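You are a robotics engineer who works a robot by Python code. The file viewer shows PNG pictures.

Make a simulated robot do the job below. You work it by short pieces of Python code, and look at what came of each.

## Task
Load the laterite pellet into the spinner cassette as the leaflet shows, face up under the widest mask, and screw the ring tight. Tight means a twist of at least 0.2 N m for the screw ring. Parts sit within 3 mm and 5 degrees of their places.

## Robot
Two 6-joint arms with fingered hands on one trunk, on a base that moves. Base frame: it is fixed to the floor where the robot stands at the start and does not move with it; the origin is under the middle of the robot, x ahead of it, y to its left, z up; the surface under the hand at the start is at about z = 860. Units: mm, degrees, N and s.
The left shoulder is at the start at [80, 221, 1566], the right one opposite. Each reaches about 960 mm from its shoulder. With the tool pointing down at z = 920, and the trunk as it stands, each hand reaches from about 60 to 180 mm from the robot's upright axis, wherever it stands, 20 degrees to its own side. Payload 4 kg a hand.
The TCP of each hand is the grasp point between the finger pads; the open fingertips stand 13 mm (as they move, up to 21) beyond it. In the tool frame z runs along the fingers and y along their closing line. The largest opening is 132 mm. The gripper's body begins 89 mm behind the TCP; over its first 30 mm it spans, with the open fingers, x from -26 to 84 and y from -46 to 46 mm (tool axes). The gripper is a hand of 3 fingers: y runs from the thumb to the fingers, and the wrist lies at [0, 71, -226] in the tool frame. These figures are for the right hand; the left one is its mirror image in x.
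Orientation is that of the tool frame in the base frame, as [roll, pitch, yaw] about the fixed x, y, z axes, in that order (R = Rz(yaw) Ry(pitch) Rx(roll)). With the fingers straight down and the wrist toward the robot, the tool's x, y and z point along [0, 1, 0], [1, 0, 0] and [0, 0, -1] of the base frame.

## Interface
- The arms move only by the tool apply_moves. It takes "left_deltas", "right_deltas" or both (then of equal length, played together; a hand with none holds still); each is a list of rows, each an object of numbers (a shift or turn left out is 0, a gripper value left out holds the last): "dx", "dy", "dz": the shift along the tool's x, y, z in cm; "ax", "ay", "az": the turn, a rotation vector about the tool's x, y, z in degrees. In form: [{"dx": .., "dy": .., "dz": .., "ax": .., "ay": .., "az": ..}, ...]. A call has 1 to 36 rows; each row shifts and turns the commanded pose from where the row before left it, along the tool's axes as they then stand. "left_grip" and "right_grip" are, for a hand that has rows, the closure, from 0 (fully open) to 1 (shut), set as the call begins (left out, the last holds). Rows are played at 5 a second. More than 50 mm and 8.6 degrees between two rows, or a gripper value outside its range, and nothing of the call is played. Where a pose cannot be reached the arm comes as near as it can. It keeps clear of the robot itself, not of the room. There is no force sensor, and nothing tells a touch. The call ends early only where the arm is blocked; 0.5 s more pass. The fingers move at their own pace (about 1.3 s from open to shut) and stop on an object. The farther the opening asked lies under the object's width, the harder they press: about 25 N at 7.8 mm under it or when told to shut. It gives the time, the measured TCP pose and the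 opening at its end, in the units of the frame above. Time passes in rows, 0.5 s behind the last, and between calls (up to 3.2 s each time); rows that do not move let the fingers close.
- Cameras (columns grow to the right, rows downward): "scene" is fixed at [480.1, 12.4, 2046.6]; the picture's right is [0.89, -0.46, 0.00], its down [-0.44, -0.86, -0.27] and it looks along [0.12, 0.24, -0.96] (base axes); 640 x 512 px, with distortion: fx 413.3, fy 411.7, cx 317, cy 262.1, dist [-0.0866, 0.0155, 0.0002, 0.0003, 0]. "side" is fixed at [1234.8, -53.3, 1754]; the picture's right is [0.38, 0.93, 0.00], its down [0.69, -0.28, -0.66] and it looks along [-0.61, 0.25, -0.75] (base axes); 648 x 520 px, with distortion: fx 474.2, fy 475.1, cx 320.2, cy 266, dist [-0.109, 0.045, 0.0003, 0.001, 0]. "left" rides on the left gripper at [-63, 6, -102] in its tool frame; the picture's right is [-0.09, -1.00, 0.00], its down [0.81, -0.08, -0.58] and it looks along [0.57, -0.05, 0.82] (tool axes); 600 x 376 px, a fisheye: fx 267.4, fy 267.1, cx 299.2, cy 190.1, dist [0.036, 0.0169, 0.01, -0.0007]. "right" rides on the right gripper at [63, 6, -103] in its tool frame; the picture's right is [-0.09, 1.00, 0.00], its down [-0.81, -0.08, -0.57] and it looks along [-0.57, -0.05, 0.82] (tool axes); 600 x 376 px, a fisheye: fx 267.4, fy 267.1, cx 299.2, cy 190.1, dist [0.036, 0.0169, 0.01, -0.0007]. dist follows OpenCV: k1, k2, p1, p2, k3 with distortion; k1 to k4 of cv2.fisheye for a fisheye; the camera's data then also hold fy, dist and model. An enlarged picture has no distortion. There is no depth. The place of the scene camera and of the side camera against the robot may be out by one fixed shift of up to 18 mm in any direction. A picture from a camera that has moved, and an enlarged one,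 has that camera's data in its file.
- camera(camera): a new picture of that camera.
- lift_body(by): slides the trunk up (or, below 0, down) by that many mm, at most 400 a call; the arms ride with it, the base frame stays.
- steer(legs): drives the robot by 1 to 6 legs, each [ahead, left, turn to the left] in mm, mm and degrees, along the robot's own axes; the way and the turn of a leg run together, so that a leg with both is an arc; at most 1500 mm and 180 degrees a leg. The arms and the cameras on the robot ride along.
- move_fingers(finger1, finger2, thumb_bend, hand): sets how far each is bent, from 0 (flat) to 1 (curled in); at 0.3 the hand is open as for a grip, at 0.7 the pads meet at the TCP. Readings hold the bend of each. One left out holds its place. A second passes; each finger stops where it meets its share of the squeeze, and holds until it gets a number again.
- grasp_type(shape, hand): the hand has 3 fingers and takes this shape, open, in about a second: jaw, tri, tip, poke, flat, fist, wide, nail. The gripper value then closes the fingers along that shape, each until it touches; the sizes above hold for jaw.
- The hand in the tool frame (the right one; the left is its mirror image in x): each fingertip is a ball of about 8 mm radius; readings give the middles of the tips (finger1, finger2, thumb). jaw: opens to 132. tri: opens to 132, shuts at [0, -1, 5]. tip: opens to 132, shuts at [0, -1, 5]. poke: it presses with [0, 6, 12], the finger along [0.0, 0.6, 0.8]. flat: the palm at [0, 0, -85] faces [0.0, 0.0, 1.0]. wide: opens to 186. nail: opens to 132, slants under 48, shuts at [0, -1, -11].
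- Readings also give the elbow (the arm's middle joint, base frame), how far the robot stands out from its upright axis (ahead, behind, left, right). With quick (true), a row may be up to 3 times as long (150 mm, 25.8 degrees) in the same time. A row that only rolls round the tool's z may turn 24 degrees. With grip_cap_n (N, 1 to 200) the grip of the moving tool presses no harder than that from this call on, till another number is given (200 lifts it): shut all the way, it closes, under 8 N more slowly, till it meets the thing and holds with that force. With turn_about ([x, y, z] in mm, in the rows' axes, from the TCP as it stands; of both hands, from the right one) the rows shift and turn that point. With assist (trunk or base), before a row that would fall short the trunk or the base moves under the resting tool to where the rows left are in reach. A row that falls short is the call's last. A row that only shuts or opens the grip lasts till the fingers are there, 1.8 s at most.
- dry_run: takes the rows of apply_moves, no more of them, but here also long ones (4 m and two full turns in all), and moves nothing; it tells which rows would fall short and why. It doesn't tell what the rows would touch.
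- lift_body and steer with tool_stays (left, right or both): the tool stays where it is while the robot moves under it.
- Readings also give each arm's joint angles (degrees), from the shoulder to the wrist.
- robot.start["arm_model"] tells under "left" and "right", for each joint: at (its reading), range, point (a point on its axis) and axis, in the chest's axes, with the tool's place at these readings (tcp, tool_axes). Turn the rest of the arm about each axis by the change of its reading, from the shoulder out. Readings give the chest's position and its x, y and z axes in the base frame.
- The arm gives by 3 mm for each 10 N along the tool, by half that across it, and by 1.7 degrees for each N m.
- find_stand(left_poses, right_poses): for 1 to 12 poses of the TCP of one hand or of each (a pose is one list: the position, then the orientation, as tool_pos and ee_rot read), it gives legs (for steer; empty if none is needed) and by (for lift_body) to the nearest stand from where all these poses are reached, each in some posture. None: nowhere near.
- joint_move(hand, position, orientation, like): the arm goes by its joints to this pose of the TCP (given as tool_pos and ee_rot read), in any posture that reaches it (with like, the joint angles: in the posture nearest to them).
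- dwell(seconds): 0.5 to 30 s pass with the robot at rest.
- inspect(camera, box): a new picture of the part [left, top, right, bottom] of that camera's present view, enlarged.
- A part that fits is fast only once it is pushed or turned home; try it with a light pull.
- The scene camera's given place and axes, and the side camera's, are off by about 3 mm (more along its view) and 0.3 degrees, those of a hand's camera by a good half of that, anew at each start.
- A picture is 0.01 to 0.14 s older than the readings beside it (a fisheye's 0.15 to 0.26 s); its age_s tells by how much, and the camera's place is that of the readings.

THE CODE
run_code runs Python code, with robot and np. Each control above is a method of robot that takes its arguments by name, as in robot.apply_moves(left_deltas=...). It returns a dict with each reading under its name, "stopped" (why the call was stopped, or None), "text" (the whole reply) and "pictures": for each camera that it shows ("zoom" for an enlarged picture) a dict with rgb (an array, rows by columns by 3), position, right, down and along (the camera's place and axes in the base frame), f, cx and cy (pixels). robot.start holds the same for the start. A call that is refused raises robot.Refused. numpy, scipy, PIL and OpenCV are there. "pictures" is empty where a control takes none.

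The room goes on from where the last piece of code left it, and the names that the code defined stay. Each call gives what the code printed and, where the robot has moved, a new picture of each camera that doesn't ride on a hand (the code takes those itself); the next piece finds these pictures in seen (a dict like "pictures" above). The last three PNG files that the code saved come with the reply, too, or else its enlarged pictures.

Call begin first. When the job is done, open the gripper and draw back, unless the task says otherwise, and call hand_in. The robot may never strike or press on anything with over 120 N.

Request:
begin()

```text
The code runs in /workdir/runs/start0.
time: 0.0
left_tool_pos: [689.2, 444.0, 1033.8]
left_ee_rot: [152.9, -9.4, 92.4]
left_finger_gap: 132.1
left_shape: jaw
left_bend: [0.3, 0.3, 0.3]
left_fingertips: [[-11.8, 74.2, 5.0], [12.1, 73.9, 4.8], [-1.4, -75.1, 4.0]]
left_joint angles: [17.8, 36.0, 0.0, 57.4, -12.7, -103.1, -16.2]
left_elbow: [319.2, 295.5, 1284.1]
right_tool_pos: [520.4, 99.5, 985.7]
right_ee_rot: [-179.9, 0.1, 90.0]
right_finger_gap: 131.8
right_shape: jaw
right_bend: [0.3, 0.3, 0.3]
right_fingertips: [[12.3, 73.9, 4.7], [-12.6, 73.8, 5.1], [0.3, -74.8, 4.3]]
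right_joint angles: [-32.1, 39.0, 0.0, 43.1, 22.2, -115.7, 35.7]
right_elbow: [304.0, -80.7, 1297.9]
trunk travel left (down, up): [-818.0, 22.0]
robot x, y, heading: [-1.9, 2.2, 0.2]
stands out: [770.0, 290.0, 466.0, 317.0]
chest position: [4.7, 2.0, 1565.4]
chest axes: [[1.0, 0.0, -0.0033], [0.0, 1.0, -0.0014], [0.0033, 0.0014, 1.0]]
at 0 s; pictures: scene, side
```

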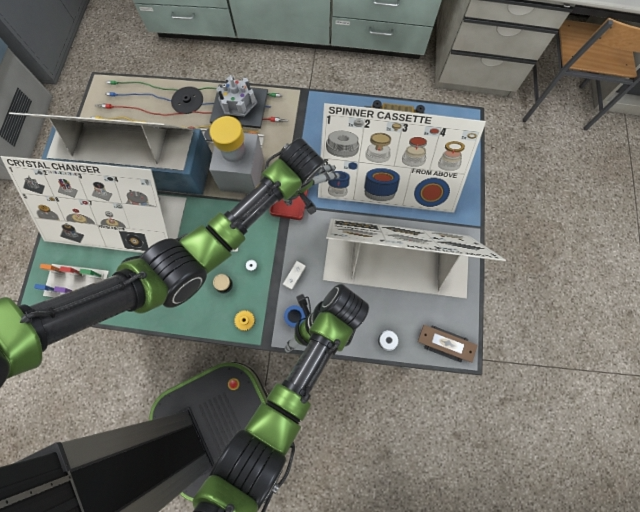

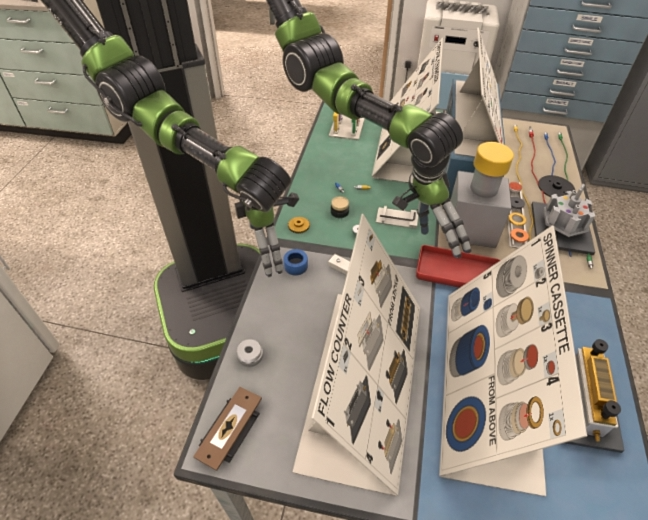

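```python
import numpy as np
from PIL import Image
print(robot.start.keys())
r=robot.inspect(camera="scene", box=[310,95,495,220])
print(r.keys()); print(r['text'])
z=r['pictures']['zoom']; print({k:(v if k!='rgb' else v.shape) for k,v in z.items()})
Image.fromarray(z['rgb']).save('a.png')
r=robot.inspect(camera="side", box=[430,220,610,490])
Image.fromarray(r['pictures']['zoom']['rgb']).save('b.png')
print(robot.start['arm_model'])
```

```text
dict_keys(['stopped', 'text', 'time', 'left_tool_pos', 'left_ee_rot', 'left_finger_gap', 'left_shape', 'left_bend', 'left_fingertips', 'left_joint angles', 'left_elbow', 'right_tool_pos', 'right_ee_rot', 'right_finger_gap', 'right_shape', 'right_bend', 'right_fingertips', 'right_joint angles', 'right_elbow', 'trunk travel left (down, up)', 'robot x, y, heading', 'stands out', 'chest position', 'chest axes', 'pictures', 'arm_model'])
dict_keys(['stopped', 'text', '3.36 times; it has an f, cx and cy of its own', 'pictures'])
3.36 times; it has an f, cx and cy of its own
{'position': array([ 480.1,   12.4, 2046.6]), 'right': array([ 0.8898, -0.4563,  0.    ]), 'down': array([-0.4396, -0.8572, -0.2682]), 'along': array([ 0.1224,  0.2386, -0.9634]), 'f': 1387.9, 'cx': 23.8, 'cy': 617.4, 'age_s': 0.134, 'rgb': (512, 640, 3)}
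{'left': {'at': [17.76, 36.04, 0.0, 57.39, -12.65, -103.08, -16.24], 'range': [[-107.0, 107.0], [-66.0, 124.0], [0.0, 0.0], [2.0, 147.0], [-164.0, 164.0], [-115.0, 115.0], [-172.0, 172.0]], 'point': [[74.5, 218.5, 104.3], [74.8, 218.6, 0.7], [138.2, 238.9, -90.0], [315.1, 295.7, -279.3], [421.4, 329.7, -310.2], [642.4, 400.5, -295.5], [626.8, 411.3, -362.9]], 'axis': [[-0.0033, -0.0014, 1.0], [0.3051, -0.9523, -0.0003], [0.0, 0.0, 0.0], [0.3051, -0.9523, -0.0003], [-0.9504, -0.3044, -0.0634], [0.3109, -0.9249, -0.2189], [0.2229, -0.153, 0.9628]], 'slides': [False, False, False, False, False, False, False], 'tcp': [682.3, 440.8, -525.0], 'tool_axes': [[-0.0401, 0.9853, 0.1658], [0.8894, -0.0404, 0.4553], [0.4553, 0.1658, -0.8748]]}, 'right': {'at': [-32.06, 39.01, 0.0, 43.15, 22.2, -115.69, 35.69], 'range': [[-107.0, 107.0], [-66.0, 124.0], [0.0, 0.0], [2.0, 147.0], [-164.0, 164.0], [-115.0, 115.0], [-172.0, 172.0]], 'point': [[74.5, -223.2, 103.7], [74.8, -223.0, 0.1], [135.1, -185.3, -87.1], [300.8, -81.7, -266.5], [388.4, -26.9, -318.6], [583.8, 95.5, -349.5], [539.1, 95.6, -403.4]], 'axis': [[0.0033, 0.0014, -1.0], [0.5308, -0.8475, 0.0006], [0.0, 0.0, 0.0], [0.5308, -0.8475, 0.0006], [0.84, 0.526, -0.1329], [0.449, -0.8115, -0.3739], [-0.6386, 0.0013, -0.7695]], 'slides': [False, False, False, False, False, False, False], 'tcp': [514.3, 95.9, -575.5], 'tool_axes': [[-0.0001, 1.0, 0.0017], [1.0, 0.0001, 0.0054], [0.0054, 0.0017, -1.0]]}}
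at 0 s; pictures: a.png, b.png
```

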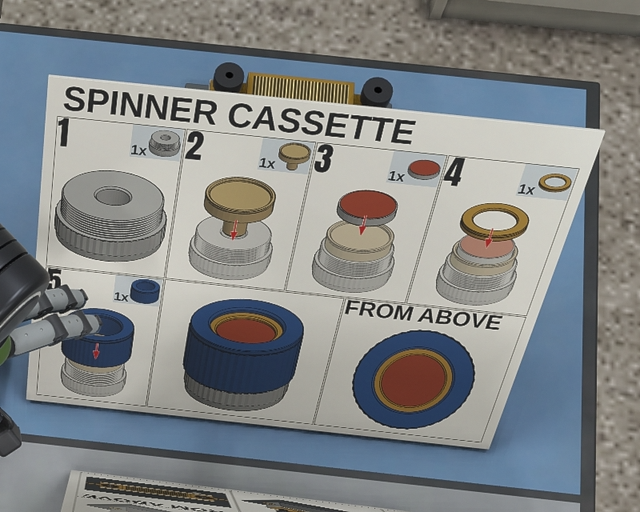

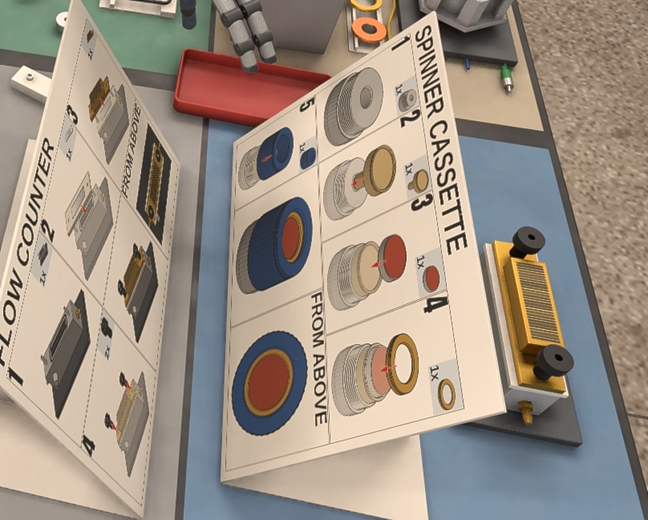

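```python
def zoom(cam,box,name):
    r=robot.inspect(camera=cam, box=box)
    z=r['pictures']['zoom']
    Image.fromarray(z['rgb']).save(name)
    return z
z1=zoom('scene',[320,110,420,190],'a.png')
z2=zoom('scene',[390,115,490,195],'b.png')
z3=zoom('side',[270,160,430,290],'c.png')
```

```text
at 0 s; pictures: a.png, b.png, c.png
```

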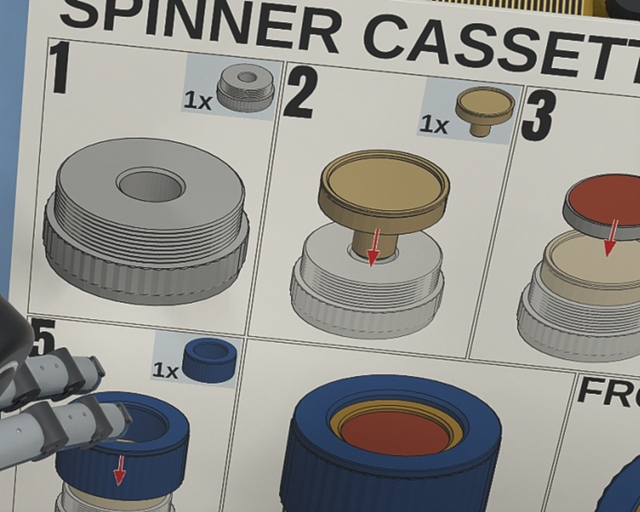

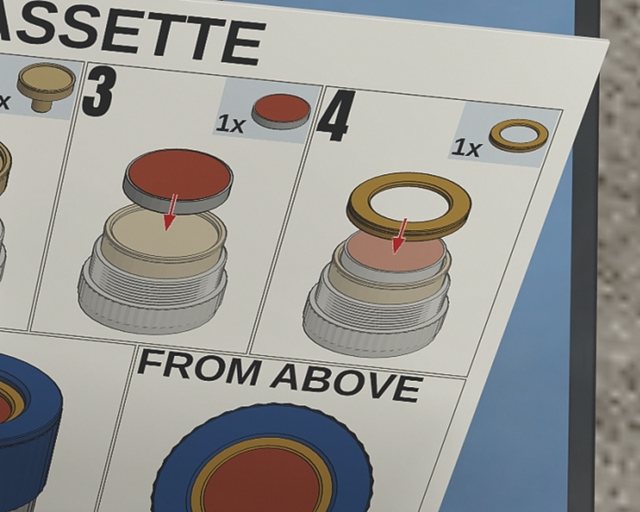

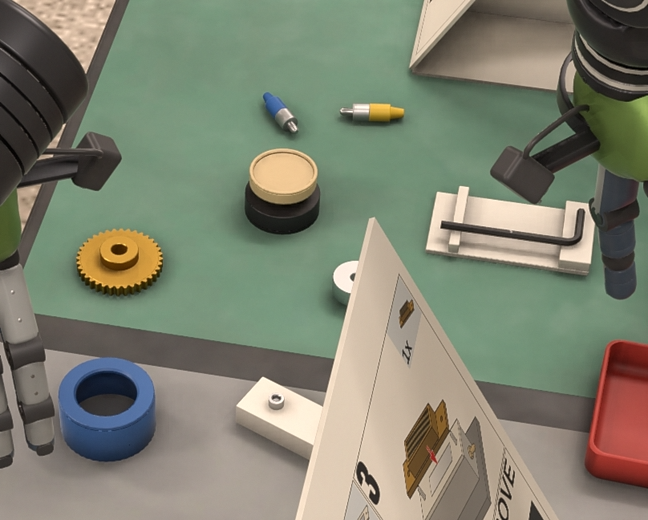

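```python
z4=zoom('side',[470,130,600,260],'a.png')
z5=zoom('scene',[190,230,330,350],'b.png')
z6=zoom('side',[180,320,330,480],'c.png')
```

```text
at 0 s; pictures: a.png, b.png, c.png
```

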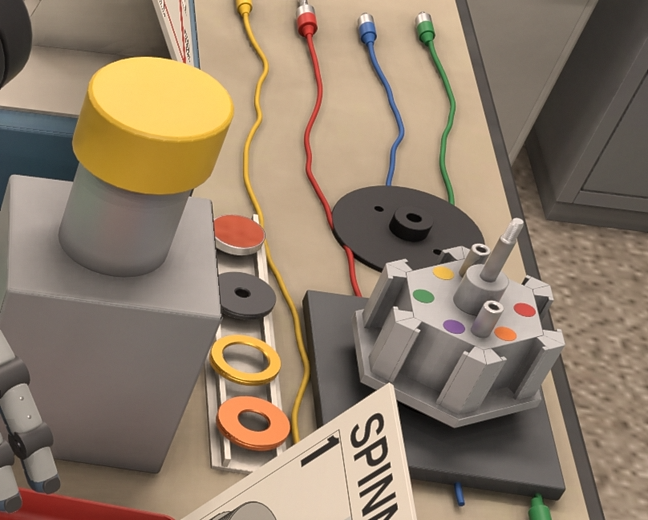

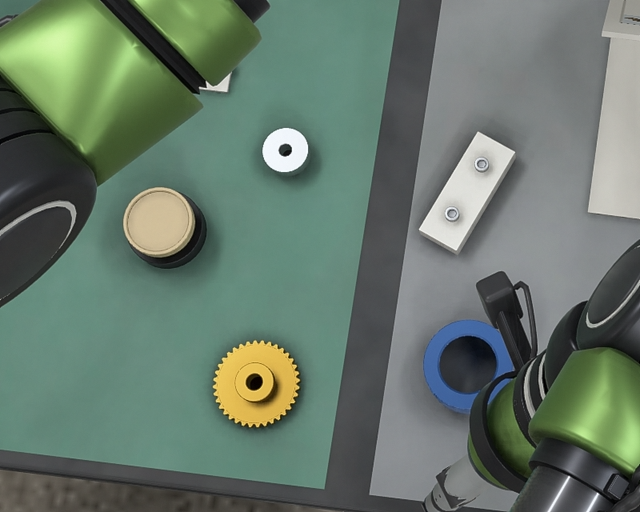

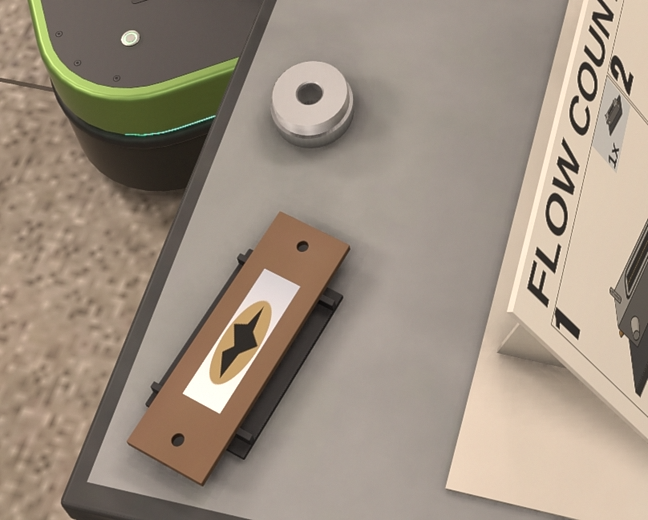

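```python
import cv2
from scipy.spatial.transform import Rotation as Rot
np.set_printoptions(precision=1,suppress=True,linewidth=150)
def ray(p,u,v):
    f=p['f']; fy=p.get('fy',f)
    if p.get('dist') is not None:
        K=np.array([[f,0,p['cx']],[0,fy,p['cy']],[0,0,1.]])
        pt=np.array([[[u,v]]],float)
        if 'fish' in str(p.get('model','')):
            x,y=cv2.fisheye.undistortPoints(pt,K,np.array(p['dist'],float))[0,0]
        else:
            x,y=cv2.undistortPoints(pt,K,np.array(p['dist'],float))[0,0]
    else:
        x=(u-p['cx'])/f; y=(v-p['cy'])/fy
    d=np.array(p['right'])*x+np.array(p['down'])*y+np.array(p['along'])
    return np.array(p['position'],float), d/np.linalg.norm(d)
def onz(p,u,v,z):
    o,d=ray(p,u,v); return o+d*(z-o[2])/d[2]
def proj(p,P):
    P=np.atleast_2d(np.array(P,float))-np.array(p['position'])
    c=np.stack([P@np.array(p['right']),P@np.array(p['down']),P@np.array(p['along'])],1)
    f=p['f']; fy=p.get('fy',f)
    K=np.array([[f,0,p['cx']],[0,fy,p['cy']],[0,0,1.]])
    if p.get('dist') is not None:
        if 'fish' in str(p.get('model','')):
            return cv2.fisheye.projectPoints(c[None],np.zeros(3),np.zeros(3),K,np.array(p['dist'],float))[0][0]
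        return cv2.projectPoints(c,np.zeros(3),np.zeros(3),K,np.array(p['dist'],float))[0][:,0]
    return np.stack([c[:,0]/c[:,2]*f+p['cx'],c[:,1]/c[:,2]*fy+p['cy']],1)
def tri(*obs):
    A=np.zeros((3,3));b=np.zeros(3);R=[]
    for p,u,v in obs:
        o,d=ray(p,u,v);M=np.eye(3)-np.outer(d,d);A+=M;b+=M@o;R.append((o,M))
    X=np.linalg.solve(A,b)
    return X,[round(float(np.linalg.norm(M@(X-o))),1) for o,M in R]
S=robot.start['pictures']
print({k:(v if k!='rgb' else v.shape) for k,v in S['scene'].items()})
print('plunger top',tri((z5,159,221),(z3,283,172)))
print('gear',tri((z5,254,382),(z3,119,249)))
print('ring',tri((z5,468,365),(z3,106,384)))
z7=zoom('scene',[360,300,480,380],'a.png')
z8=zoom('scene',[180,70,300,200],'b.png')
z9=zoom('side',[490,170,550,255],'c.png')
```

```text
{'position': array([ 480.1,   12.4, 2046.6]), 'right': array([ 0.9, -0.5,  0. ]), 'down': array([-0.4, -0.9, -0.3]), 'along': array([ 0.1,  0.2, -1. ]), 'f': 413.3, 'cx': 317.0, 'cy': 262.1, 'fy': 411.7, 'dist': array([-0.1,  0. ,  0. ,  0. ,  0. ]), 'model': 'radial', 'age_s': 0.134, 'rgb': (512, 640, 3)}
plunger top (array([356.8, 364.7, 909.3]), [0.5, 0.5])
gear (array([367.1, 241.3, 890.8]), [0.3, 0.3])
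ring (array([498.3, 183.8, 913.6]), [0.3, 0.3])
at 0 s; pictures: a.png, b.png, c.png
```

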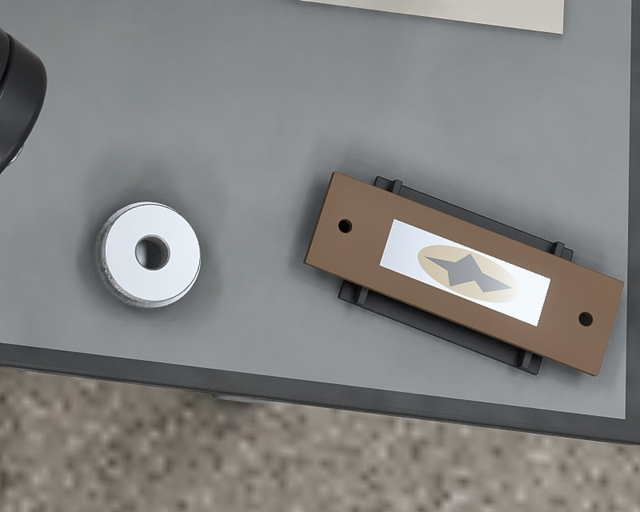

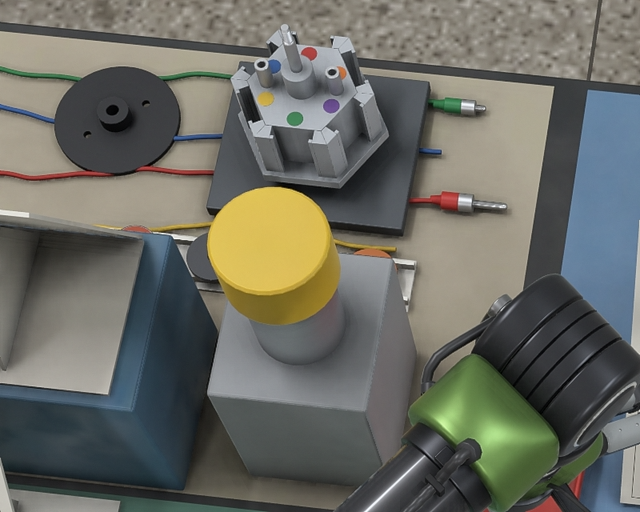

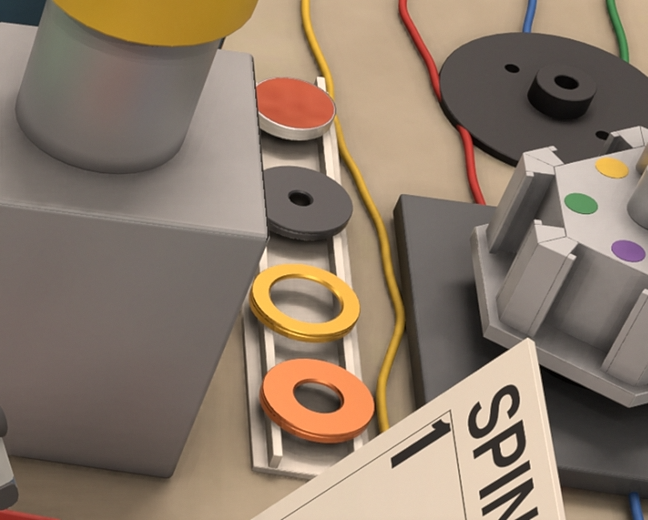

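```python
print('base top',tri((z7,151,253),(z6,309,93)))
print('hole',tri((z7,586,319),(z6,177,439)))
print('table inner corner',tri((z7,625,417),(z6,88,482)))
print('yellow cap',tri((z8,269,241),(z4,161,97)))
print('grey box corner FR(far, right)',tri((z8,393,257),(z4,221,316)))
print('grey box corner NR',tri((z8,366,411),(z4,0,305)))
print('grey box corner NL',tri((z8,207,393),(z4,9,176)))
print('grey box bottom', onz(z4,160,472,872), onz(z8,381,483,872),onz(z8,250,476,872))
print('changer post',tri((z8,285,28),(z4,516,222)))
print('plate corner',tri((z8,207,210),(z4,306,291)))
print('disc',tri((z8,113,110),(z4,414,217)))
for z in (880,890,900):
    print(z,'pellet',onz(z9,295,102,z),'grey',onz(z9,301,198,z),'yellow',onz(z9,305,298,z),'orange',onz(z9,318,396,z))
def topmap(p,z,xr,yr,s=1.0):
    xs=np.arange(xr[1],xr[0],-1/s); ys=np.arange(yr[1],yr[0],-1/s)
    X,Y=np.meshgrid(xs,ys,indexing='ij')
    P=np.stack([X.ravel(),Y.ravel(),np.full(X.size,z)],1)
    uv=proj(p,P).reshape(len(xs),len(ys),2).astype(np.float32)
    return cv2.remap(p['rgb'],uv[...,0],uv[...,1],cv2.INTER_CUBIC)
def grid(im,xr,yr,s,step=100):
    im=im.copy()
    for x in range(int(np.ceil(xr[0]/step))*step,int(xr[1]),step):
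        v=int((xr[1]-x)*s); cv2.line(im,(0,v),(im.shape[1],v),(255,255,0),1); cv2.putText(im,str(x),(2,v-2),0,0.4,(255,0,0),1)
    for y in range(int(np.ceil(yr[0]/step))*step,int(yr[1]),step):
        u=int((yr[1]-y)*s); cv2.line(im,(u,0),(u,im.shape[0]),(255,255,0),1); cv2.putText(im,str(y),(u+2,12),0,0.4,(255,0,0),1)
    return im
xr=(-200,1300);yr=(-300,1300)
Image.fromarray(grid(topmap(S['scene'],872,xr,yr,0.6),xr,yr,0.6)).save('a.png')
Image.fromarray(grid(topmap(S['side'],872,xr,yr,0.6),xr,yr,0.6)).save('b.png')
```

```text
base top (array([698.7,   6.1, 902.3]), [1.0, 1.0])
hole (array([ 885. , -127.2,  898.5]), [0.9, 0.9])
table inner corner (array([ 882. , -181. ,  880.6]), [0.8, 0.8])
yellow cap (array([ 549.6,  665.7, 1121.7]), [0.8, 0.8])
grey box corner FR(far, right) (array([ 634.9,  684.8, 1014.7]), [1.9, 1.9])
grey box corner NR (array([ 563.4,  580.8, 1001.9]), [5.2, 5.2])
grey box corner NL (array([ 465.4,  645.7, 1011.5]), [2.1, 2.1])
grey box bottom [632.3 688.4 872. ] [559.1 592.7 872. ] [465.7 647.7 872. ]
changer post (array([ 643.6,  898.5, 1028.4]), [1.8, 1.8])
plate corner (array([532.3, 884.3, 886.6]), [0.5, 0.5])
disc (array([ 498.6, 1009.8,  891.3]), [0.8, 0.8])
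880 pellet [451.8 889.6 880. ] grey [510.9 847.2 880. ] yellow [567.9 805.2 880. ] orange [621.6 770.3 880. ]
890 pellet [460.8 878.8 890. ] grey [519.2 836.9 890. ] yellow [575.5 795.3 890. ] orange [628.6 760.9 890. ]
900 pellet [469.7 868.  900. ] grey [527.4 826.6 900. ] yellow [583.1 785.5 900. ] orange [635.6 751.4 900. ]
at 0 s; pictures: a.png, b.png
```

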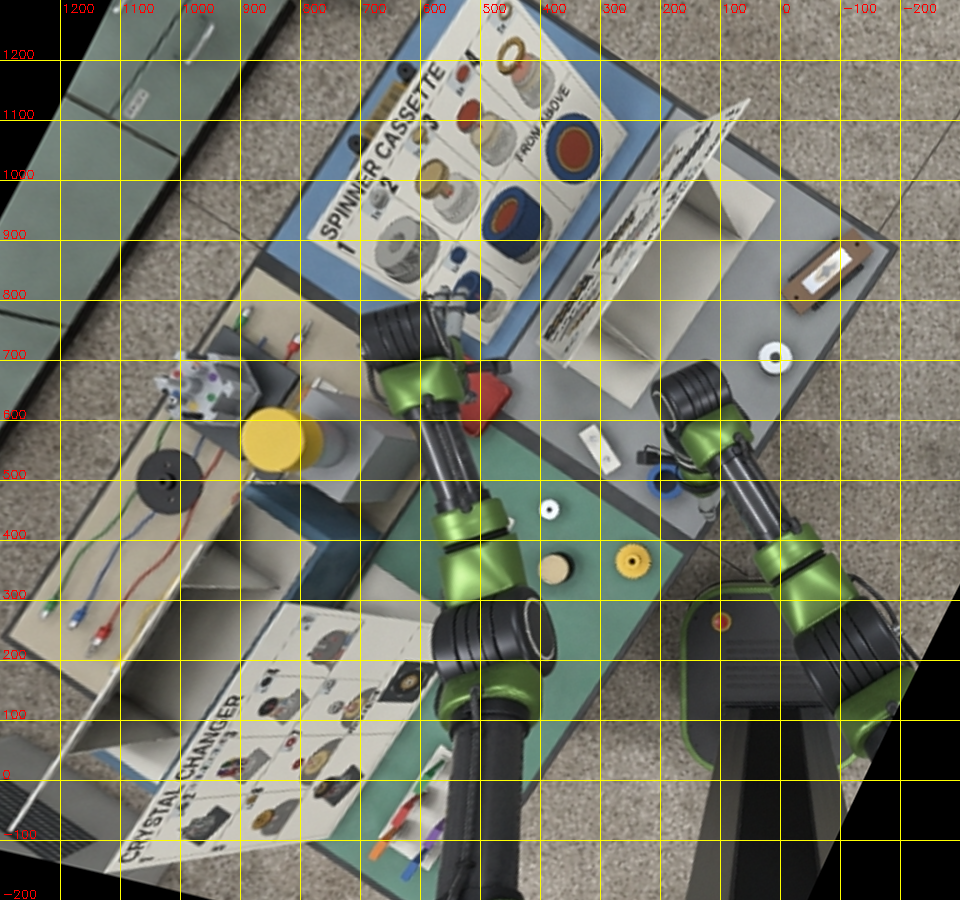

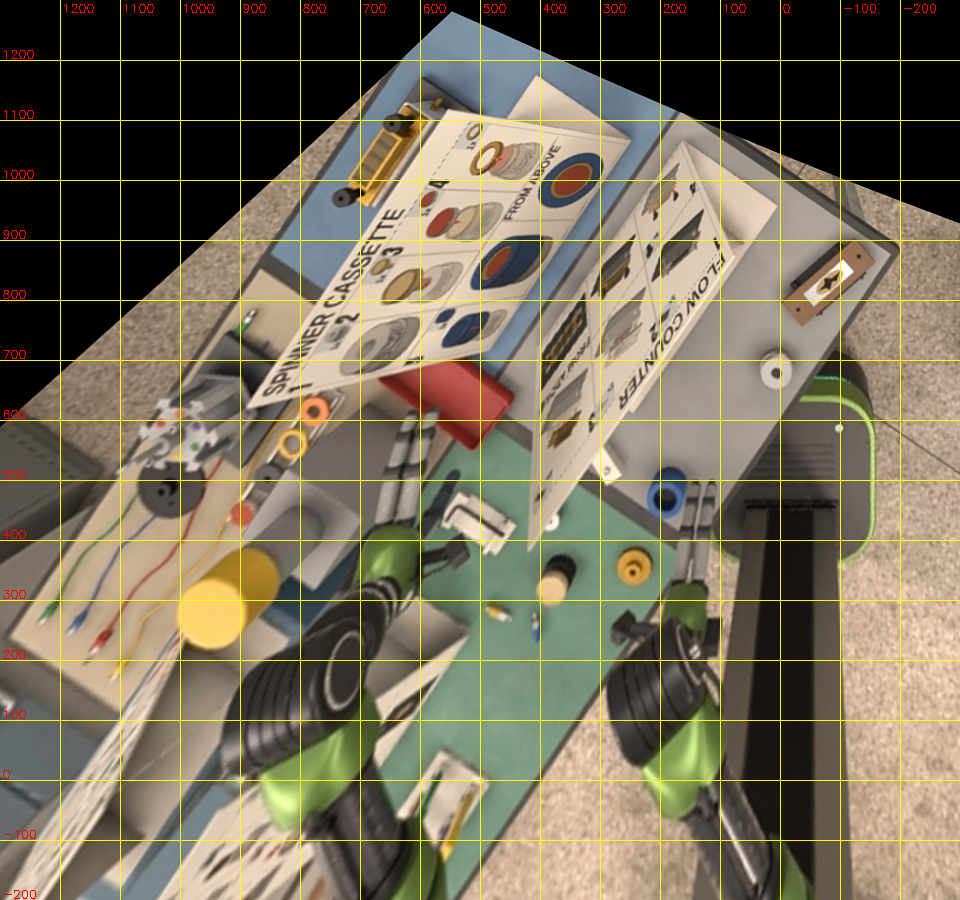

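```python
pl=robot.camera(camera='left')['pictures']['left']
rr=robot.camera(camera='right'); print(rr['text']); pr=rr['pictures']['right']
print({k:(v if k!='rgb' else v.shape) for k,v in pr.items()})
Image.fromarray(pl['rgb']).resize((1200,752),Image.LANCZOS).save('a.png')
Image.fromarray(pr['rgb']).resize((1200,752),Image.LANCZOS).save('b.png')
st=robot.start
def Rm(rpy): return Rot.from_euler('xyz',rpy,degrees=True).as_matrix()
def tips(st,h):
    return np.array(st[h+'_tool_pos'])+np.array(st[h+'_fingertips'])@Rm(st[h+'_ee_rot']).T
print(tips(st,'left'),tips(st,'right'))
za=zoom('side',[400,180,490,270],'c.png')
print(proj(za,tips(st,'left')))
for (u,v) in [(160,35),(240,42),(425,53),(440,90),(520,100),(525,122),(608,128),(55,88),(88,0),(48,130),(0,210)]:
    P=onz(S['scene'],u,v,10); print((u,v),P, 'u',round(P[0]*.83-P[1]*.56),'v',round(P[0]*.56+P[1]*.83))
```

```text
taken
{'position': array([ 527.5,  161.2, 1088.1]), 'right': array([ 1. , -0.1, -0. ]), 'down': array([-0.1, -0.8,  0.6]), 'along': array([-0.1, -0.6, -0.8]), 'f': 267.4, 'cx': 299.2, 'cy': 190.1, 'fy': 267.1, 'dist': array([ 0.,  0.,  0., -0.]), 'model': 'fisheye', 'age_s': 0.223, 'rgb': (376, 600, 3)}
[[ 758.2  430.4 1060.8]
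 [ 756.8  454.  1064.8]
 [ 624.   446.1  996.3]] [[594.3 111.8 980.8]
 [594.2  86.9 980.5]
 [445.6  99.8 981.5]]
[[377.5 464.3]
 [435.7 434.9]
 [188.4 329.2]]
(160, 35) [ 537.8 2304.7   10. ] u -844 v 2214
(240, 42) [ 963.3 2003.4   10. ] u -322 v 2202
(425, 53) [1942.9 1407.7   10. ] u 824 v 2256
(440, 90) [1875.2 1131.6   10. ] u 923 v 1989
(520, 100) [2277.6  861.5   10. ] u 1408 v 1991
(525, 122) [2212.1  721.9   10. ] u 1432 v 1838
(608, 128) [2660.7  467.    10. ] u 1947 v 1878
(55, 88) [-185.3 2244.    10. ] u -1410 v 1759
(88, 0) [ 207.5 2849.3   10. ] u -1423 v 2481
(48, 130) [-305.1 1967.    10. ] u -1355 v 1462
(0, 210) [-702.9 1598.3   10. ] u -1478 v 933
at 0 s; pictures: a.png, b.png, c.png
```

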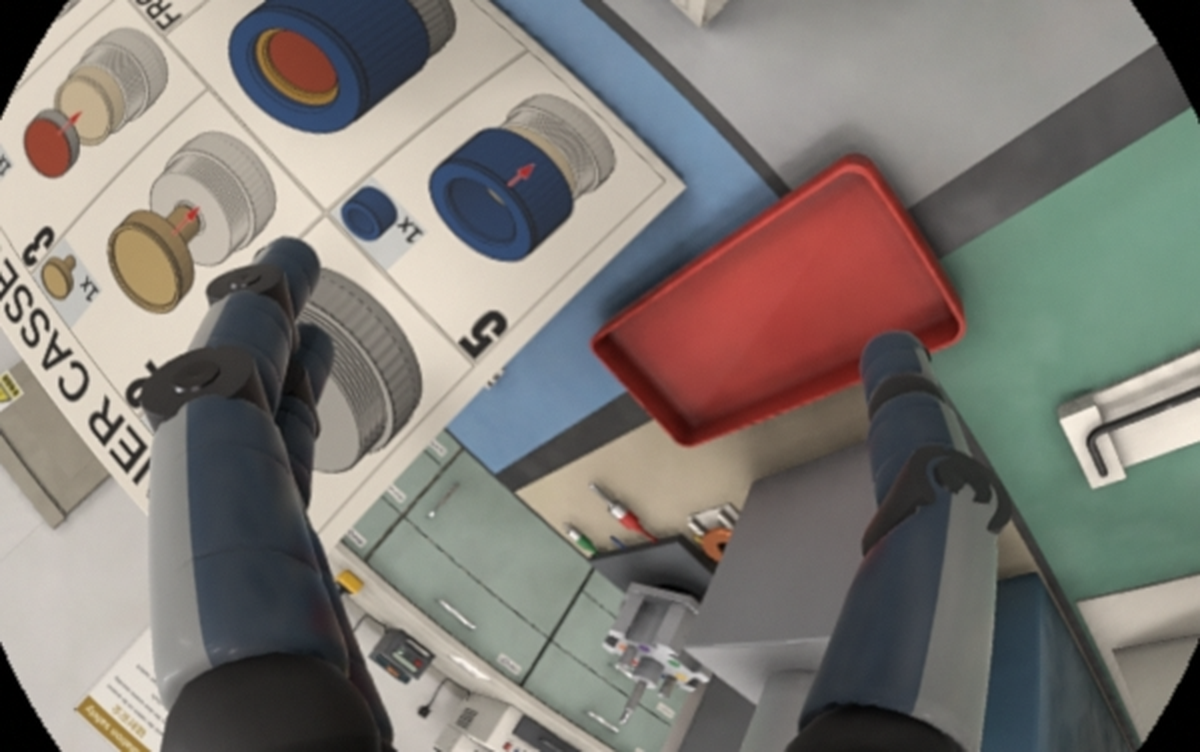

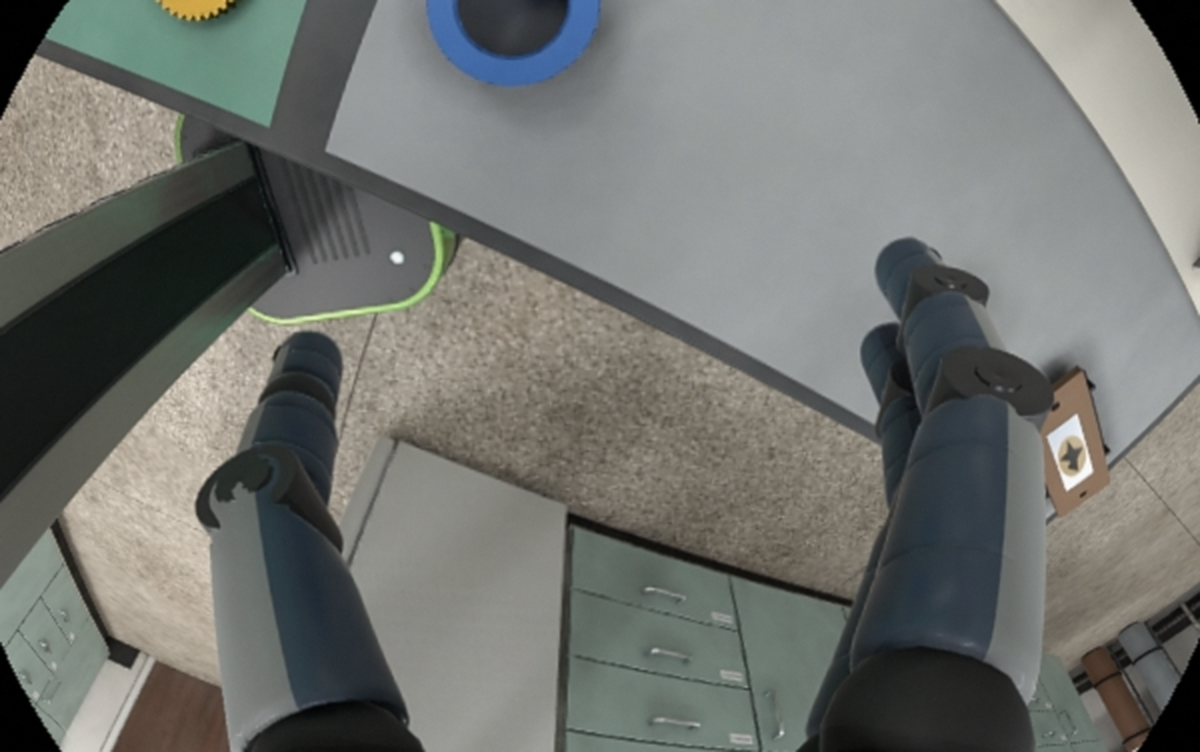

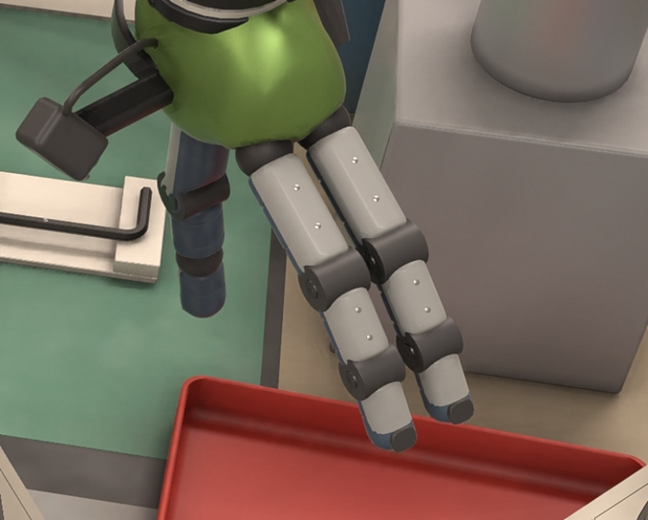

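```python
zb=zoom('scene',[260,130,360,230],'a.png')
zc=zoom('scene',[0,90,240,270],'b.png')
zd=zoom('side',[350,10,530,190],'c.png')
print(proj(zb,tips(st,'left')))
print('spinner TL',tri((S['scene'],324,103),(S['side'],553,226)))
print('spinner TR',tri((S['scene'],487,121),(S['side'],584,436)))
print('spinner BR',tri((S['scene'],454,211),(S['side'],441,473)))
print('flow top-left',tri((S['scene'],331,219),(S['side'],362,215)))
print('flow top-right',tri((S['scene'],506,261),(S['side'],308,416)))
print('flow foot',tri((S['scene'],467,297),(S['side'],294,472)))
```

```text
[[464.2 259.4]
 [441.2 220.5]
 [227.5 392.8]]
spinner TL (array([ 807. ,  609.5, 1136.7]), [3.0, 3.0])
spinner TR (array([1154.5,  368.6, 1143.6]), [4.7, 4.7])
spinner BR (array([1069.3,  249.6,  893.3]), [2.6, 2.6])
flow top-left (array([ 663.1,  286.2, 1162. ]), [21.3, 21.3])
flow top-right (array([ 982.6,   35.7, 1146.1]), [3.4, 3.4])
flow foot (array([964.2,   8.1, 885.7]), [1.4, 1.4])
at 0 s; pictures: a.png, b.png, c.png
```

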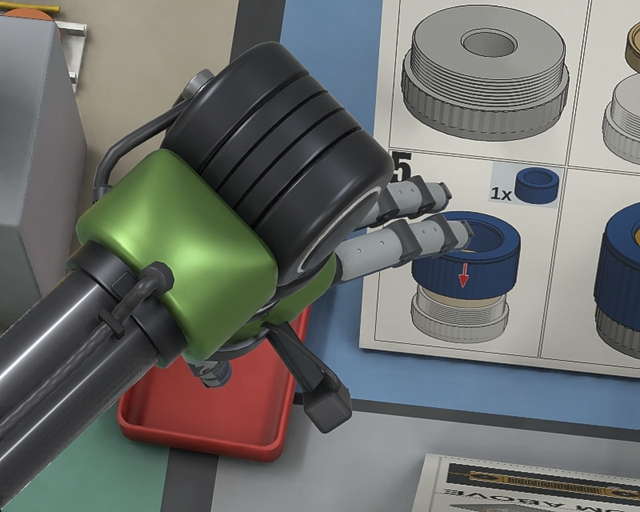

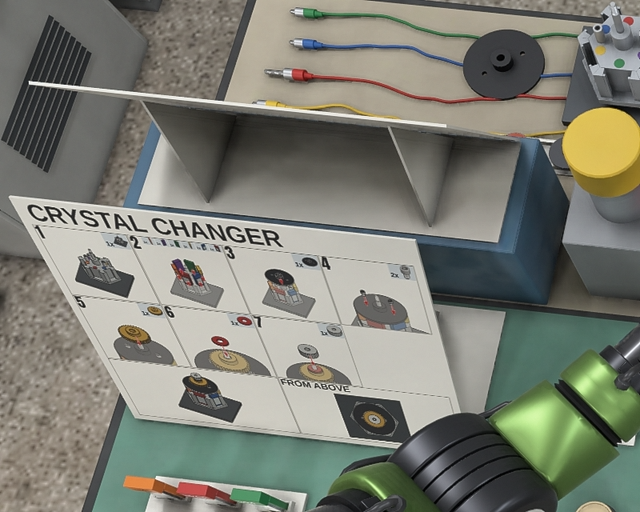

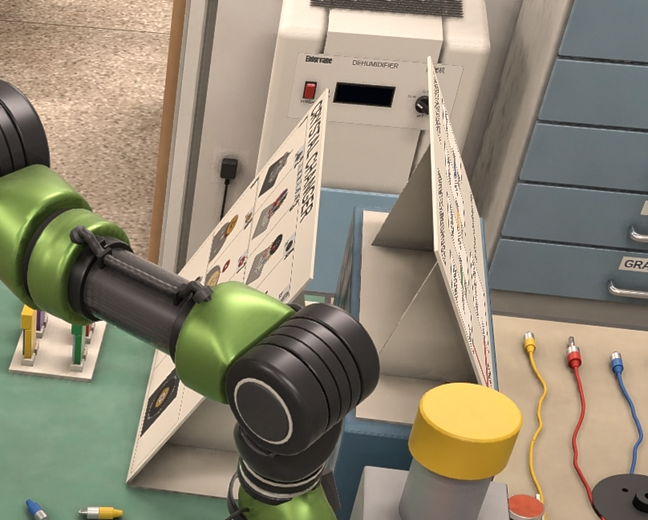

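```python
T=tips(st,'left')
for i,(a,b) in enumerate([((459,235),(393,428)),((437,197),(450,400)),((212,372),(203,297))]):
    X,e=tri((zb,*a),(za,*b)); print(X-T[i],e)
for n,a,b in [('blue leaflet TL',(29,83),(429,57)),('blue leaflet TR',(446,126),(435,250)),('crystal TL',(10,197),(329,89)),('crystal TR',(415,239),(313,277)),('bluebox NL',(151,121),(480,217))]:
    print(n,tri((zc,*a),(zd,*b)))
AM=st['arm_model']
def rodr(a,t):
    K=np.array([[0,-a[2],a[1]],[a[2],0,-a[0]],[-a[1],a[0],0]]); return np.eye(3)+np.sin(t)*K+(1-np.cos(t))*K@K
JI=[0,1,3,4,5,6]
MOD={}
for h in AM:
    m=AM[h]
    ax=np.array(m['axis'],float); pt=np.array(m['point'],float)
    R0=np.array(m['tool_axes'],float).T
    U,_,Vt=np.linalg.svd(R0); R0=U@Vt
    MOD[h]=dict(at=np.array(m['at']),ax=[a/np.linalg.norm(a) if np.linalg.norm(a)>0 else a for a in ax],pt=pt,tcp=np.array(m['tcp'],float),R0=R0,rng=np.array(m['range']))
def fk(h,q,jac=False):
    m=MOD[h];R=np.eye(3);t=np.zeros(3);pts=[];axs=[]
    for i in JI:
        p=R@m['pt'][i]+t; a=R@m['ax'][i]; pts.append(p);axs.append(a)
        Q=rodr(a,np.radians(q[i]-m['at'][i])); R=Q@R; t=Q@(t-p)+p
    P=R@m['tcp']+t; RR=R@m['R0']
    if jac:
        J=np.array([np.r_[np.cross(a,P-p),a*200] for p,a in zip(pts,axs)]).T
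        return P,RR,np.array(pts),J
    return P,RR,np.array(pts)
def chest(s):
    return np.array(s['chest position'],float),np.array(s['chest axes'],float).T
c,CR=chest(st)
for h in AM:
    P,R,pts=fk(h,st[h+'_joint angles']); print(h,c+CR@P,st[h+'_tool_pos'],Rot.from_matrix(CR@R).as_euler('xyz',degrees=True)); print(c+pts@CR.T); print('wrist in tool',(pts[4]-P)@R,(pts[5]-P)@R)
def ik(h,P,R,q0,it=60):
    q=np.array(q0,float);rng=MOD[h]['rng']
    for k in range(it):
        p,r,pts,J=fk(h,q,True)
        e=np.r_[P-p,Rot.from_matrix(R@r.T).as_rotvec()*200]
        if np.linalg.norm(e)<0.05:break
        d=np.linalg.solve(J.T@J+np.eye(6)*25,J.T@e)
        d=np.degrees(d); s=max(1,np.abs(d).max()/20)
        q[JI]+=d/s; q=np.clip(q,rng[:,0],rng[:,1])
    return q,np.linalg.norm(e)
```

```text
[-1.1  4.7 16.4] [1.6, 1.6]
[-0.8  3.8 16.3] [1.5, 1.5]
[-4.1  8.3 11.8] [1.3, 1.3]
blue leaflet TL (array([  68.9,  939.3, 1189.2]), [0.6, 0.6])
blue leaflet TR (array([ 416.7,  702.4, 1191.2]), [1.1, 1.1])
crystal TL (array([ -10. ,  875.3, 1135.2]), [1.6, 1.6])
crystal TR (array([ 338.2,  639.7, 1137.8]), [0.3, 0.3])
bluebox NL (array([  92.2, 1044.3,  994.2]), [10.6, 10.6])
left [ 684.7  442.6 1037.2] [689.2, 444.0, 1033.8] [152.8  -9.5  92.4]
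[[  79.5  220.6 1669.1]
 [  79.5  220.6 1565.5]
 [ 318.6  297.4 1284.5]
 [ 424.8  331.4 1253.1]
 [ 645.8  402.4 1266.9]
 [ 629.9  413.1 1199.5]]
wrist in tool [  -0.    70.6 -225.6] [   0.    25.6 -172. ]
right [516.5  97.2 987.7] [520.4, 99.5, 985.7] [179.9   0.   90. ]
[[  79.5 -221.1 1669.2]
 [  79.5 -221.  1565.6]
 [ 304.5  -79.9 1298. ]
 [ 391.8  -25.2 1245.4]
 [ 587.    97.3 1213.4]
 [ 542.1   97.2 1159.7]]
wrist in tool [  -0.    70.7 -225.6] [  -0.    25.7 -172. ]
at 0 s; pictures: none, as the robot has not moved
```

```python
SH=np.array([-1,4.5,16.])
TH=np.radians(55.9); U=np.array([np.sin(TH),-np.cos(TH),0]); V=np.array([np.cos(TH),np.sin(TH),0]); Z=np.array([0,0,1.])
def W(u,v,z): return U*u+V*v+Z*z
def uv(P): P=np.array(P); return np.array([P@U,P@V,P[...,2]]).T
def Rdown(a):
    # tool z down, tool y toward heading a (deg, base frame)
    a=np.radians(a); y=np.array([np.cos(a),np.sin(a),0]); z=np.array([0,0,-1.]); return np.stack([np.cross(y,z),y,z],1)
def ik_all(h,P,R,seeds=None):
    sols=[]
    s=1 if h=='left' else -1
    az=np.degrees(np.arctan2(P[1]-s*221,P[0]-75))*s
    for q4,q5,q6 in [(0,-80,0),(60,-70,90),(-60,-70,-90),(60,-70,-90),(-60,-70,90),(30,-40,150),(-30,-40,-150),(-30,-40,150),(30,-40,-150),(130,60,0),(-130,60,0),(130,60,90),(-130,60,-90),(130,60,-90),(-130,60,90)]:
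        q,e=ik(h,P,R,[np.clip(az,-100,100),30,0,70,q4,q5,q6],40)
        if e<1 and not any(np.abs(q-x).max()<3 for x in sols): sols.append(q)
    return sols
for P in [np.array([420,-100,-680.]),np.array([400,-50,-350.])]:
    print(P)
    for a in range(-180,180,30):
        print(a,[np.round(q[JI]).astype(int).tolist() for q in ik_all('right',P,Rdown(a))])
```

```text
[ 420. -100. -680.]
-180 [[-24, -11, 94, -21, -48, -147], [-24, -11, 94, 159, 48, 33]]
-150 [[-17, -12, 94, 12, -44, 162]]
-120 [[-11, -9, 92, 34, -59, 120], [-11, -9, 92, -146, 59, -60]]
-90 [[-9, -4, 87, 40, -79, 92], [-9, -4, 87, -140, 79, -88]]
-60 [[-9, 2, 81, 37, -97, 69], [-9, 2, 81, -143, 97, -111]]
-30 [[-12, 7, 75, 28, -111, 45], [-12, 7, 75, -152, 111, -135]]
0 []
30 []
60 [[-26, 8, 73, -23, -114, -38], [-26, 8, 73, 157, 114, 142]]
90 [[-29, 3, 79, -35, -102, -62], [-29, 3, 79, 145, 102, 118]]
120 [[-31, -2, 85, -40, -85, -85], [-31, -2, 85, 140, 85, 95]]
150 [[-29, -8, 91, -37, -65, -110], [-29, -8, 91, 143, 65, 70]]
[ 400.  -50. -350.]
-180 [[-34, 4, 138, -22, -106, -159], [-34, 4, 138, 158, 106, 21]]
-150 []
-120 [[-21, 5, 137, 25, -107, 156], [-21, 5, 137, -155, 107, -24]]
-90 []
-60 []
-30 []
0 []
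30 []
60 []
90 []
120 []
150 []
at 0 s; pictures: none, as the robot has not moved
```

```python
ST=dict(st)
def upd(r):
    global ST
    if 'left_tool_pos' in r or 'right_tool_pos' in r:
        ST={**ST,**{k:v for k,v in r.items() if k!='pictures'}}
    if r.get('stopped'): print('STOPPED:',r['stopped'])
    return r
def pose(h): return np.array(ST[h+'_tool_pos'],float),Rm(ST[h+'_ee_rot'])
def rows_between(P0,R0,P1,R1,step=30,astep=6,n=None):
    rv=Rot.from_matrix(R0.T@R1).as_rotvec()
    if n is None: n=int(max(1,np.ceil(np.linalg.norm(P1-P0)/step),np.ceil(np.degrees(np.linalg.norm(rv))/astep)))
    rows=[];R=R0.copy();dR=Rot.from_rotvec(rv/n).as_matrix();a=np.degrees(rv/n)
    for i in range(n):
        d=R.T@(P1-P0)/n/10
        rows.append(dict(dx=float(d[0]),dy=float(d[1]),dz=float(d[2]),ax=float(a[0]),ay=float(a[1]),az=float(a[2])));R=R@dR
    return rows
def path_rows(h,wps,step=30,astep=6,start=None):
    P0,R0=pose(h) if start is None else start;rows=[]
    for P1,R1 in wps:
        P1=P0 if P1 is None else np.array(P1,float); R1=R0 if R1 is None else R1
        rows+=rows_between(P0,R0,P1,R1,step,astep);P0,R0=P1,R1
    return rows
def show(h=None):
    for k in ([h] if h else ['left','right']):
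        print(k,ST[k+'_tool_pos'],'uv',uv(ST[k+'_tool_pos']),ST[k+'_ee_rot'],'gap',ST[k+'_finger_gap'],'q',ST[k+'_joint angles'],'t',ST['time'])
def play(h,rows,**kw):
    for i in range(0,len(rows),36):
        r=upd(robot.apply_moves(**{h+'_deltas':rows[i:i+36]},**kw))
        if r.get('stopped'): print(r['text']); break
    return r
def go(h,P=None,R=None,step=30,astep=6,**kw):
    r=play(h,path_rows(h,[(P,R)],step,astep),**kw); show(h); return r
def dry(h,wps):
    rows=path_rows(h,wps,45,8)
    r=robot.dry_run(**{h+'_deltas':rows[:36]}); print(len(rows),r['text']); return r
P,R=pose('left')
dry('left',[(np.array([470,380,1040.]),None)])
r=go('left',[470,380,1040.])
print(r['text']); print(r['pictures'].keys())
```

```text
6 left hand would fall short: row 4, 5, 6 (row 4: joint 5 at its end (1 is at the shoulder); short by 18.0 mm and 0.0 degrees; no clear posture reaches the last pose from here; it does with the base -71.0 mm ahead and -71.0 to the left; it does with the tool turned by [10.0, -11.0, 3.0] degrees about the base axes; with assist the robot looks for a place from which the rows are in reach)
left fingertips at the last pose, as now bent (base frame): [[537.0, 365.0, 1069.0], [536.0, 389.0, 1073.0], [403.0, 383.0, 1005.0]]
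left [559.5, 405.8, 1038.7] uv [ 235.8  649.7 1038.7] [152.5, -9.8, 92.4] gap 132.1 q [18.0, 13.1, 0.0, 93.5, -14.0, -115.5, -19.7] t 2.4
time: 2.4
left_tool_pos: [559.5, 405.8, 1038.7]
left_ee_rot: [152.5, -9.8, 92.4]
left_finger_gap: 132.1
left_shape: jaw
left_bend: [0.3, 0.3, 0.3]
left_fingertips: [[-11.8, 74.2, 5.0], [12.1, 73.9, 4.8], [-1.4, -75.1, 4.0]]
left_joint angles: [18.0, 13.1, 0.0, 93.5, -14.0, -115.5, -19.7]
left_elbow: [195.4, 257.1, 1209.7]
left hand out of reach, approached as far as the arm can: row 5 (row 5: joint 5 at its end (1 is at the shoulder); short by 10.0 mm and 0.0 degrees)
right_tool_pos: [520.1, 99.5, 985.6]
right_ee_rot: [-179.9, 0.1, 90.0]
right_finger_gap: 131.8
right_shape: jaw
right_bend: [0.3, 0.3, 0.3]
right_fingertips: [[12.3, 73.9, 4.7], [-12.6, 73.8, 5.1], [0.3, -74.8, 4.3]]
right_joint angles: [-32.1, 39.2, 0.0, 42.7, 22.2, -115.6, 35.6]
right_elbow: [308.0, -79.3, 1297.2]
left joints allow a turn about the tool's z of: [150.0, 0.0]
trunk travel left (down, up): [-818.0, 22.0]
robot x, y, heading: [-1.9, 2.2, 0.2]
stands out: [658.0, 290.0, 429.0, 318.0]
chest position: [3.6, 2.2, 1566.2]
chest axes: [[1.0, 0.0, -0.0028], [0.0, 1.0, -0.0013], [0.0028, 0.0013, 1.0]]
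dict_keys([])
at 2 s; pictures: scene, side
```

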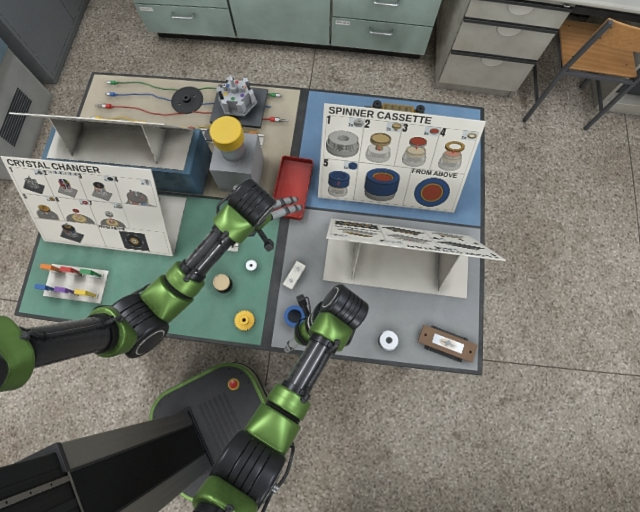

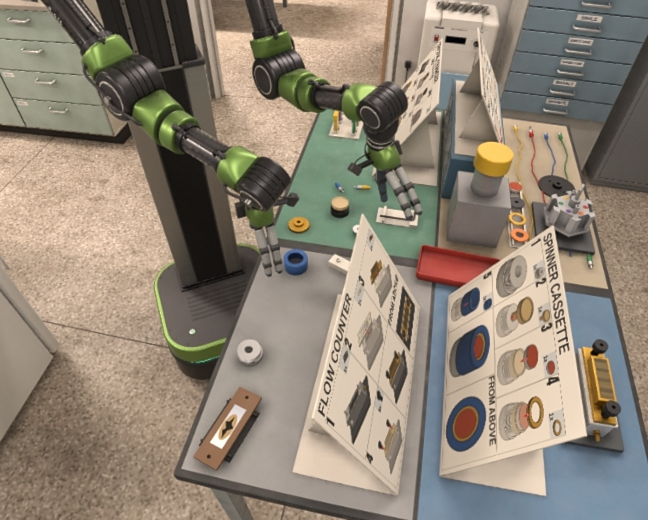

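```python
OBS={'table':(-580,850,335,1195,780,861),'flow':(370,800,540,720,861,1132),'spin':(320,755,795,990,861,1128),'cryst':(-505,-72,580,760,861,1124),
'blueleaf':(-475,-45,805,925,990,1178),'bluebox':(-490,5,780,930,861,995),'grey':(22,148,792,922,861,998),'cap':(42,128,813,899,998,1108),'changer':(-50,115,1035,1180,861,1012),'brown':(680,840,355,460,861,885)}
def spheres(h,q,cc=None,gap=132):
    c,CR=chest(ST) if cc is None else cc
    P,R,pts=fk(h,q); P=c+CR@P; R=CR@R; pts=c+pts@CR.T
    s=[]
    for t in np.linspace(0,1,5): s.append(('upper',pts[1]*(1-t)+pts[2]*t,68))
    for t in np.linspace(0.15,0.85,5): s.append(('fore',pts[2]*(1-t)+pts[4]*t,52))
    s.append(('wrist',pts[4],66)); s.append(('flange',pts[5],45))
    sx=1 if h=='right' else -1
    s.append(('body',P+R@[0,0,-125],46)); s.append(('cam',P+R@[sx*66,6,-106],21))
    g=gap/2+8
    for x,sg in ((12,1),(-12,1),(0,-1)):
        s.append(('tip',P+R@[x,sg*g,5],9)); s.append(('knuck',P+R@[x,sg*(0.55*g+20),-40],14))
    return s
def clear(sp,skip=()):
    best=(1e9,None,None)
    for n,p,r in sp:
        x=uv(p)
        for k,b in OBS.items():
            if (n,k) in skip: continue
            lo=np.array(b[0::2]);hi=np.array(b[1::2])
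            d=np.linalg.norm(np.maximum(0,np.maximum(lo-x,x-hi)))-r
            if d<best[0]:best=(round(float(d)),n,k)
    return best
def sim(h,wps,q0=None,cc=None,start=None,gap=132,verbose=True,skip=(('tip','table'),)):
    c,CR=chest(ST) if cc is None else cc
    q=np.array(ST[h+'_joint angles'] if q0 is None else q0,float)
    P0,R0=pose(h) if start is None else start
    ok=True
    for P1,R1 in wps:
        P1=P0 if P1 is None else np.array(P1,float); R1=R0 if R1 is None else R1
        rv=Rot.from_matrix(R0.T@R1).as_rotvec(); n=int(max(1,np.linalg.norm(P1-P0)/25,np.degrees(np.linalg.norm(rv))/6))
        worst=0;cl=(1e9,);
        for i in range(1,n+1):
            P=P0+(P1-P0)*i/n;R=R0@Rot.from_rotvec(rv*i/n).as_matrix()
            q,e=ik(h,CR.T@(P-c),CR.T@R,q,30); worst=max(worst,e)
            cl=min(cl,clear(spheres(h,q,(c,CR),gap),skip))
        if verbose: print(' q',q[JI],'err %.1f'%worst,'clear',cl)
        ok&=worst<2.5
        P0,R0=P1,R1
    return ok,q
def sgo(h,wps,step=30,astep=6,gap=None,minclear=None,**kw):
    ok,q=sim(h,wps,gap=ST[h+'_finger_gap'] if gap is None else gap)
    if not ok: print('NOT OK, no move'); return None
    r=play(h,path_rows(h,wps,step,astep),**kw); show(h)
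    if 'out of reach' in r['text']: print(r['text'])
    return r
def tiltR(R,axis,deg): return Rot.from_rotvec(np.array(axis,float)*np.radians(deg)).as_matrix()@R
print('left'); P,R=pose('left')
sim('left',[(P+[0,0,-10],tiltR(R,Z,-60)),(np.array([450,380,1010.]),Rdown(-90))])
sim('left',[(P+[0,0,-10],tiltR(R,Z,60)),(np.array([450,380,1010.]),Rdown(120))])
print('right'); P,R=pose('right')
sim('right',[(P+[20,-20,0],Rdown(45)),(np.array([620,-10,985.]),Rdown(100))])
sim('right',[(P+[20,-20,0],Rdown(-45)),(np.array([620,-10,985.]),Rdown(-90))])
```

```text
left
 q [ 25.   14.1  89.8 -13.7 -95.7 -83.9] err 0.0 clear (55, 'tip', 'flow')
 q [  13.4    0.4  103.2  -38.7  -92.1 -108.9] err 0.0 clear (73, 'tip', 'flow')
 q [  14.6   21.1   79.8    3.1 -115.    49.8] err 20.1 clear (25, 'cam', 'flow')
 q [  33.2    3.4   99.8   41.  -102.2   96.1] err 7.9 clear (32, 'cam', 'flow')
right
 q [ -34.4   47.1   27.4   -7.4 -113.9  -11.2] err 0.6 clear (63, 'wrist', 'flow')
 q [-27.9  39.2  42.  -37.8 -94.5 -70.6] err 0.0 clear (65, 'wrist', 'flow')
 q [-26.1  31.8  55.   38.1 -99.6  73.3] err 0.0 clear (82, 'cam', 'flow')
 q [-14.5  29.7  58.5  39.3 -79.3 100. ] err 0.0 clear (93, 'cam', 'flow')
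at 2 s; pictures: none, as the robot has not moved
```

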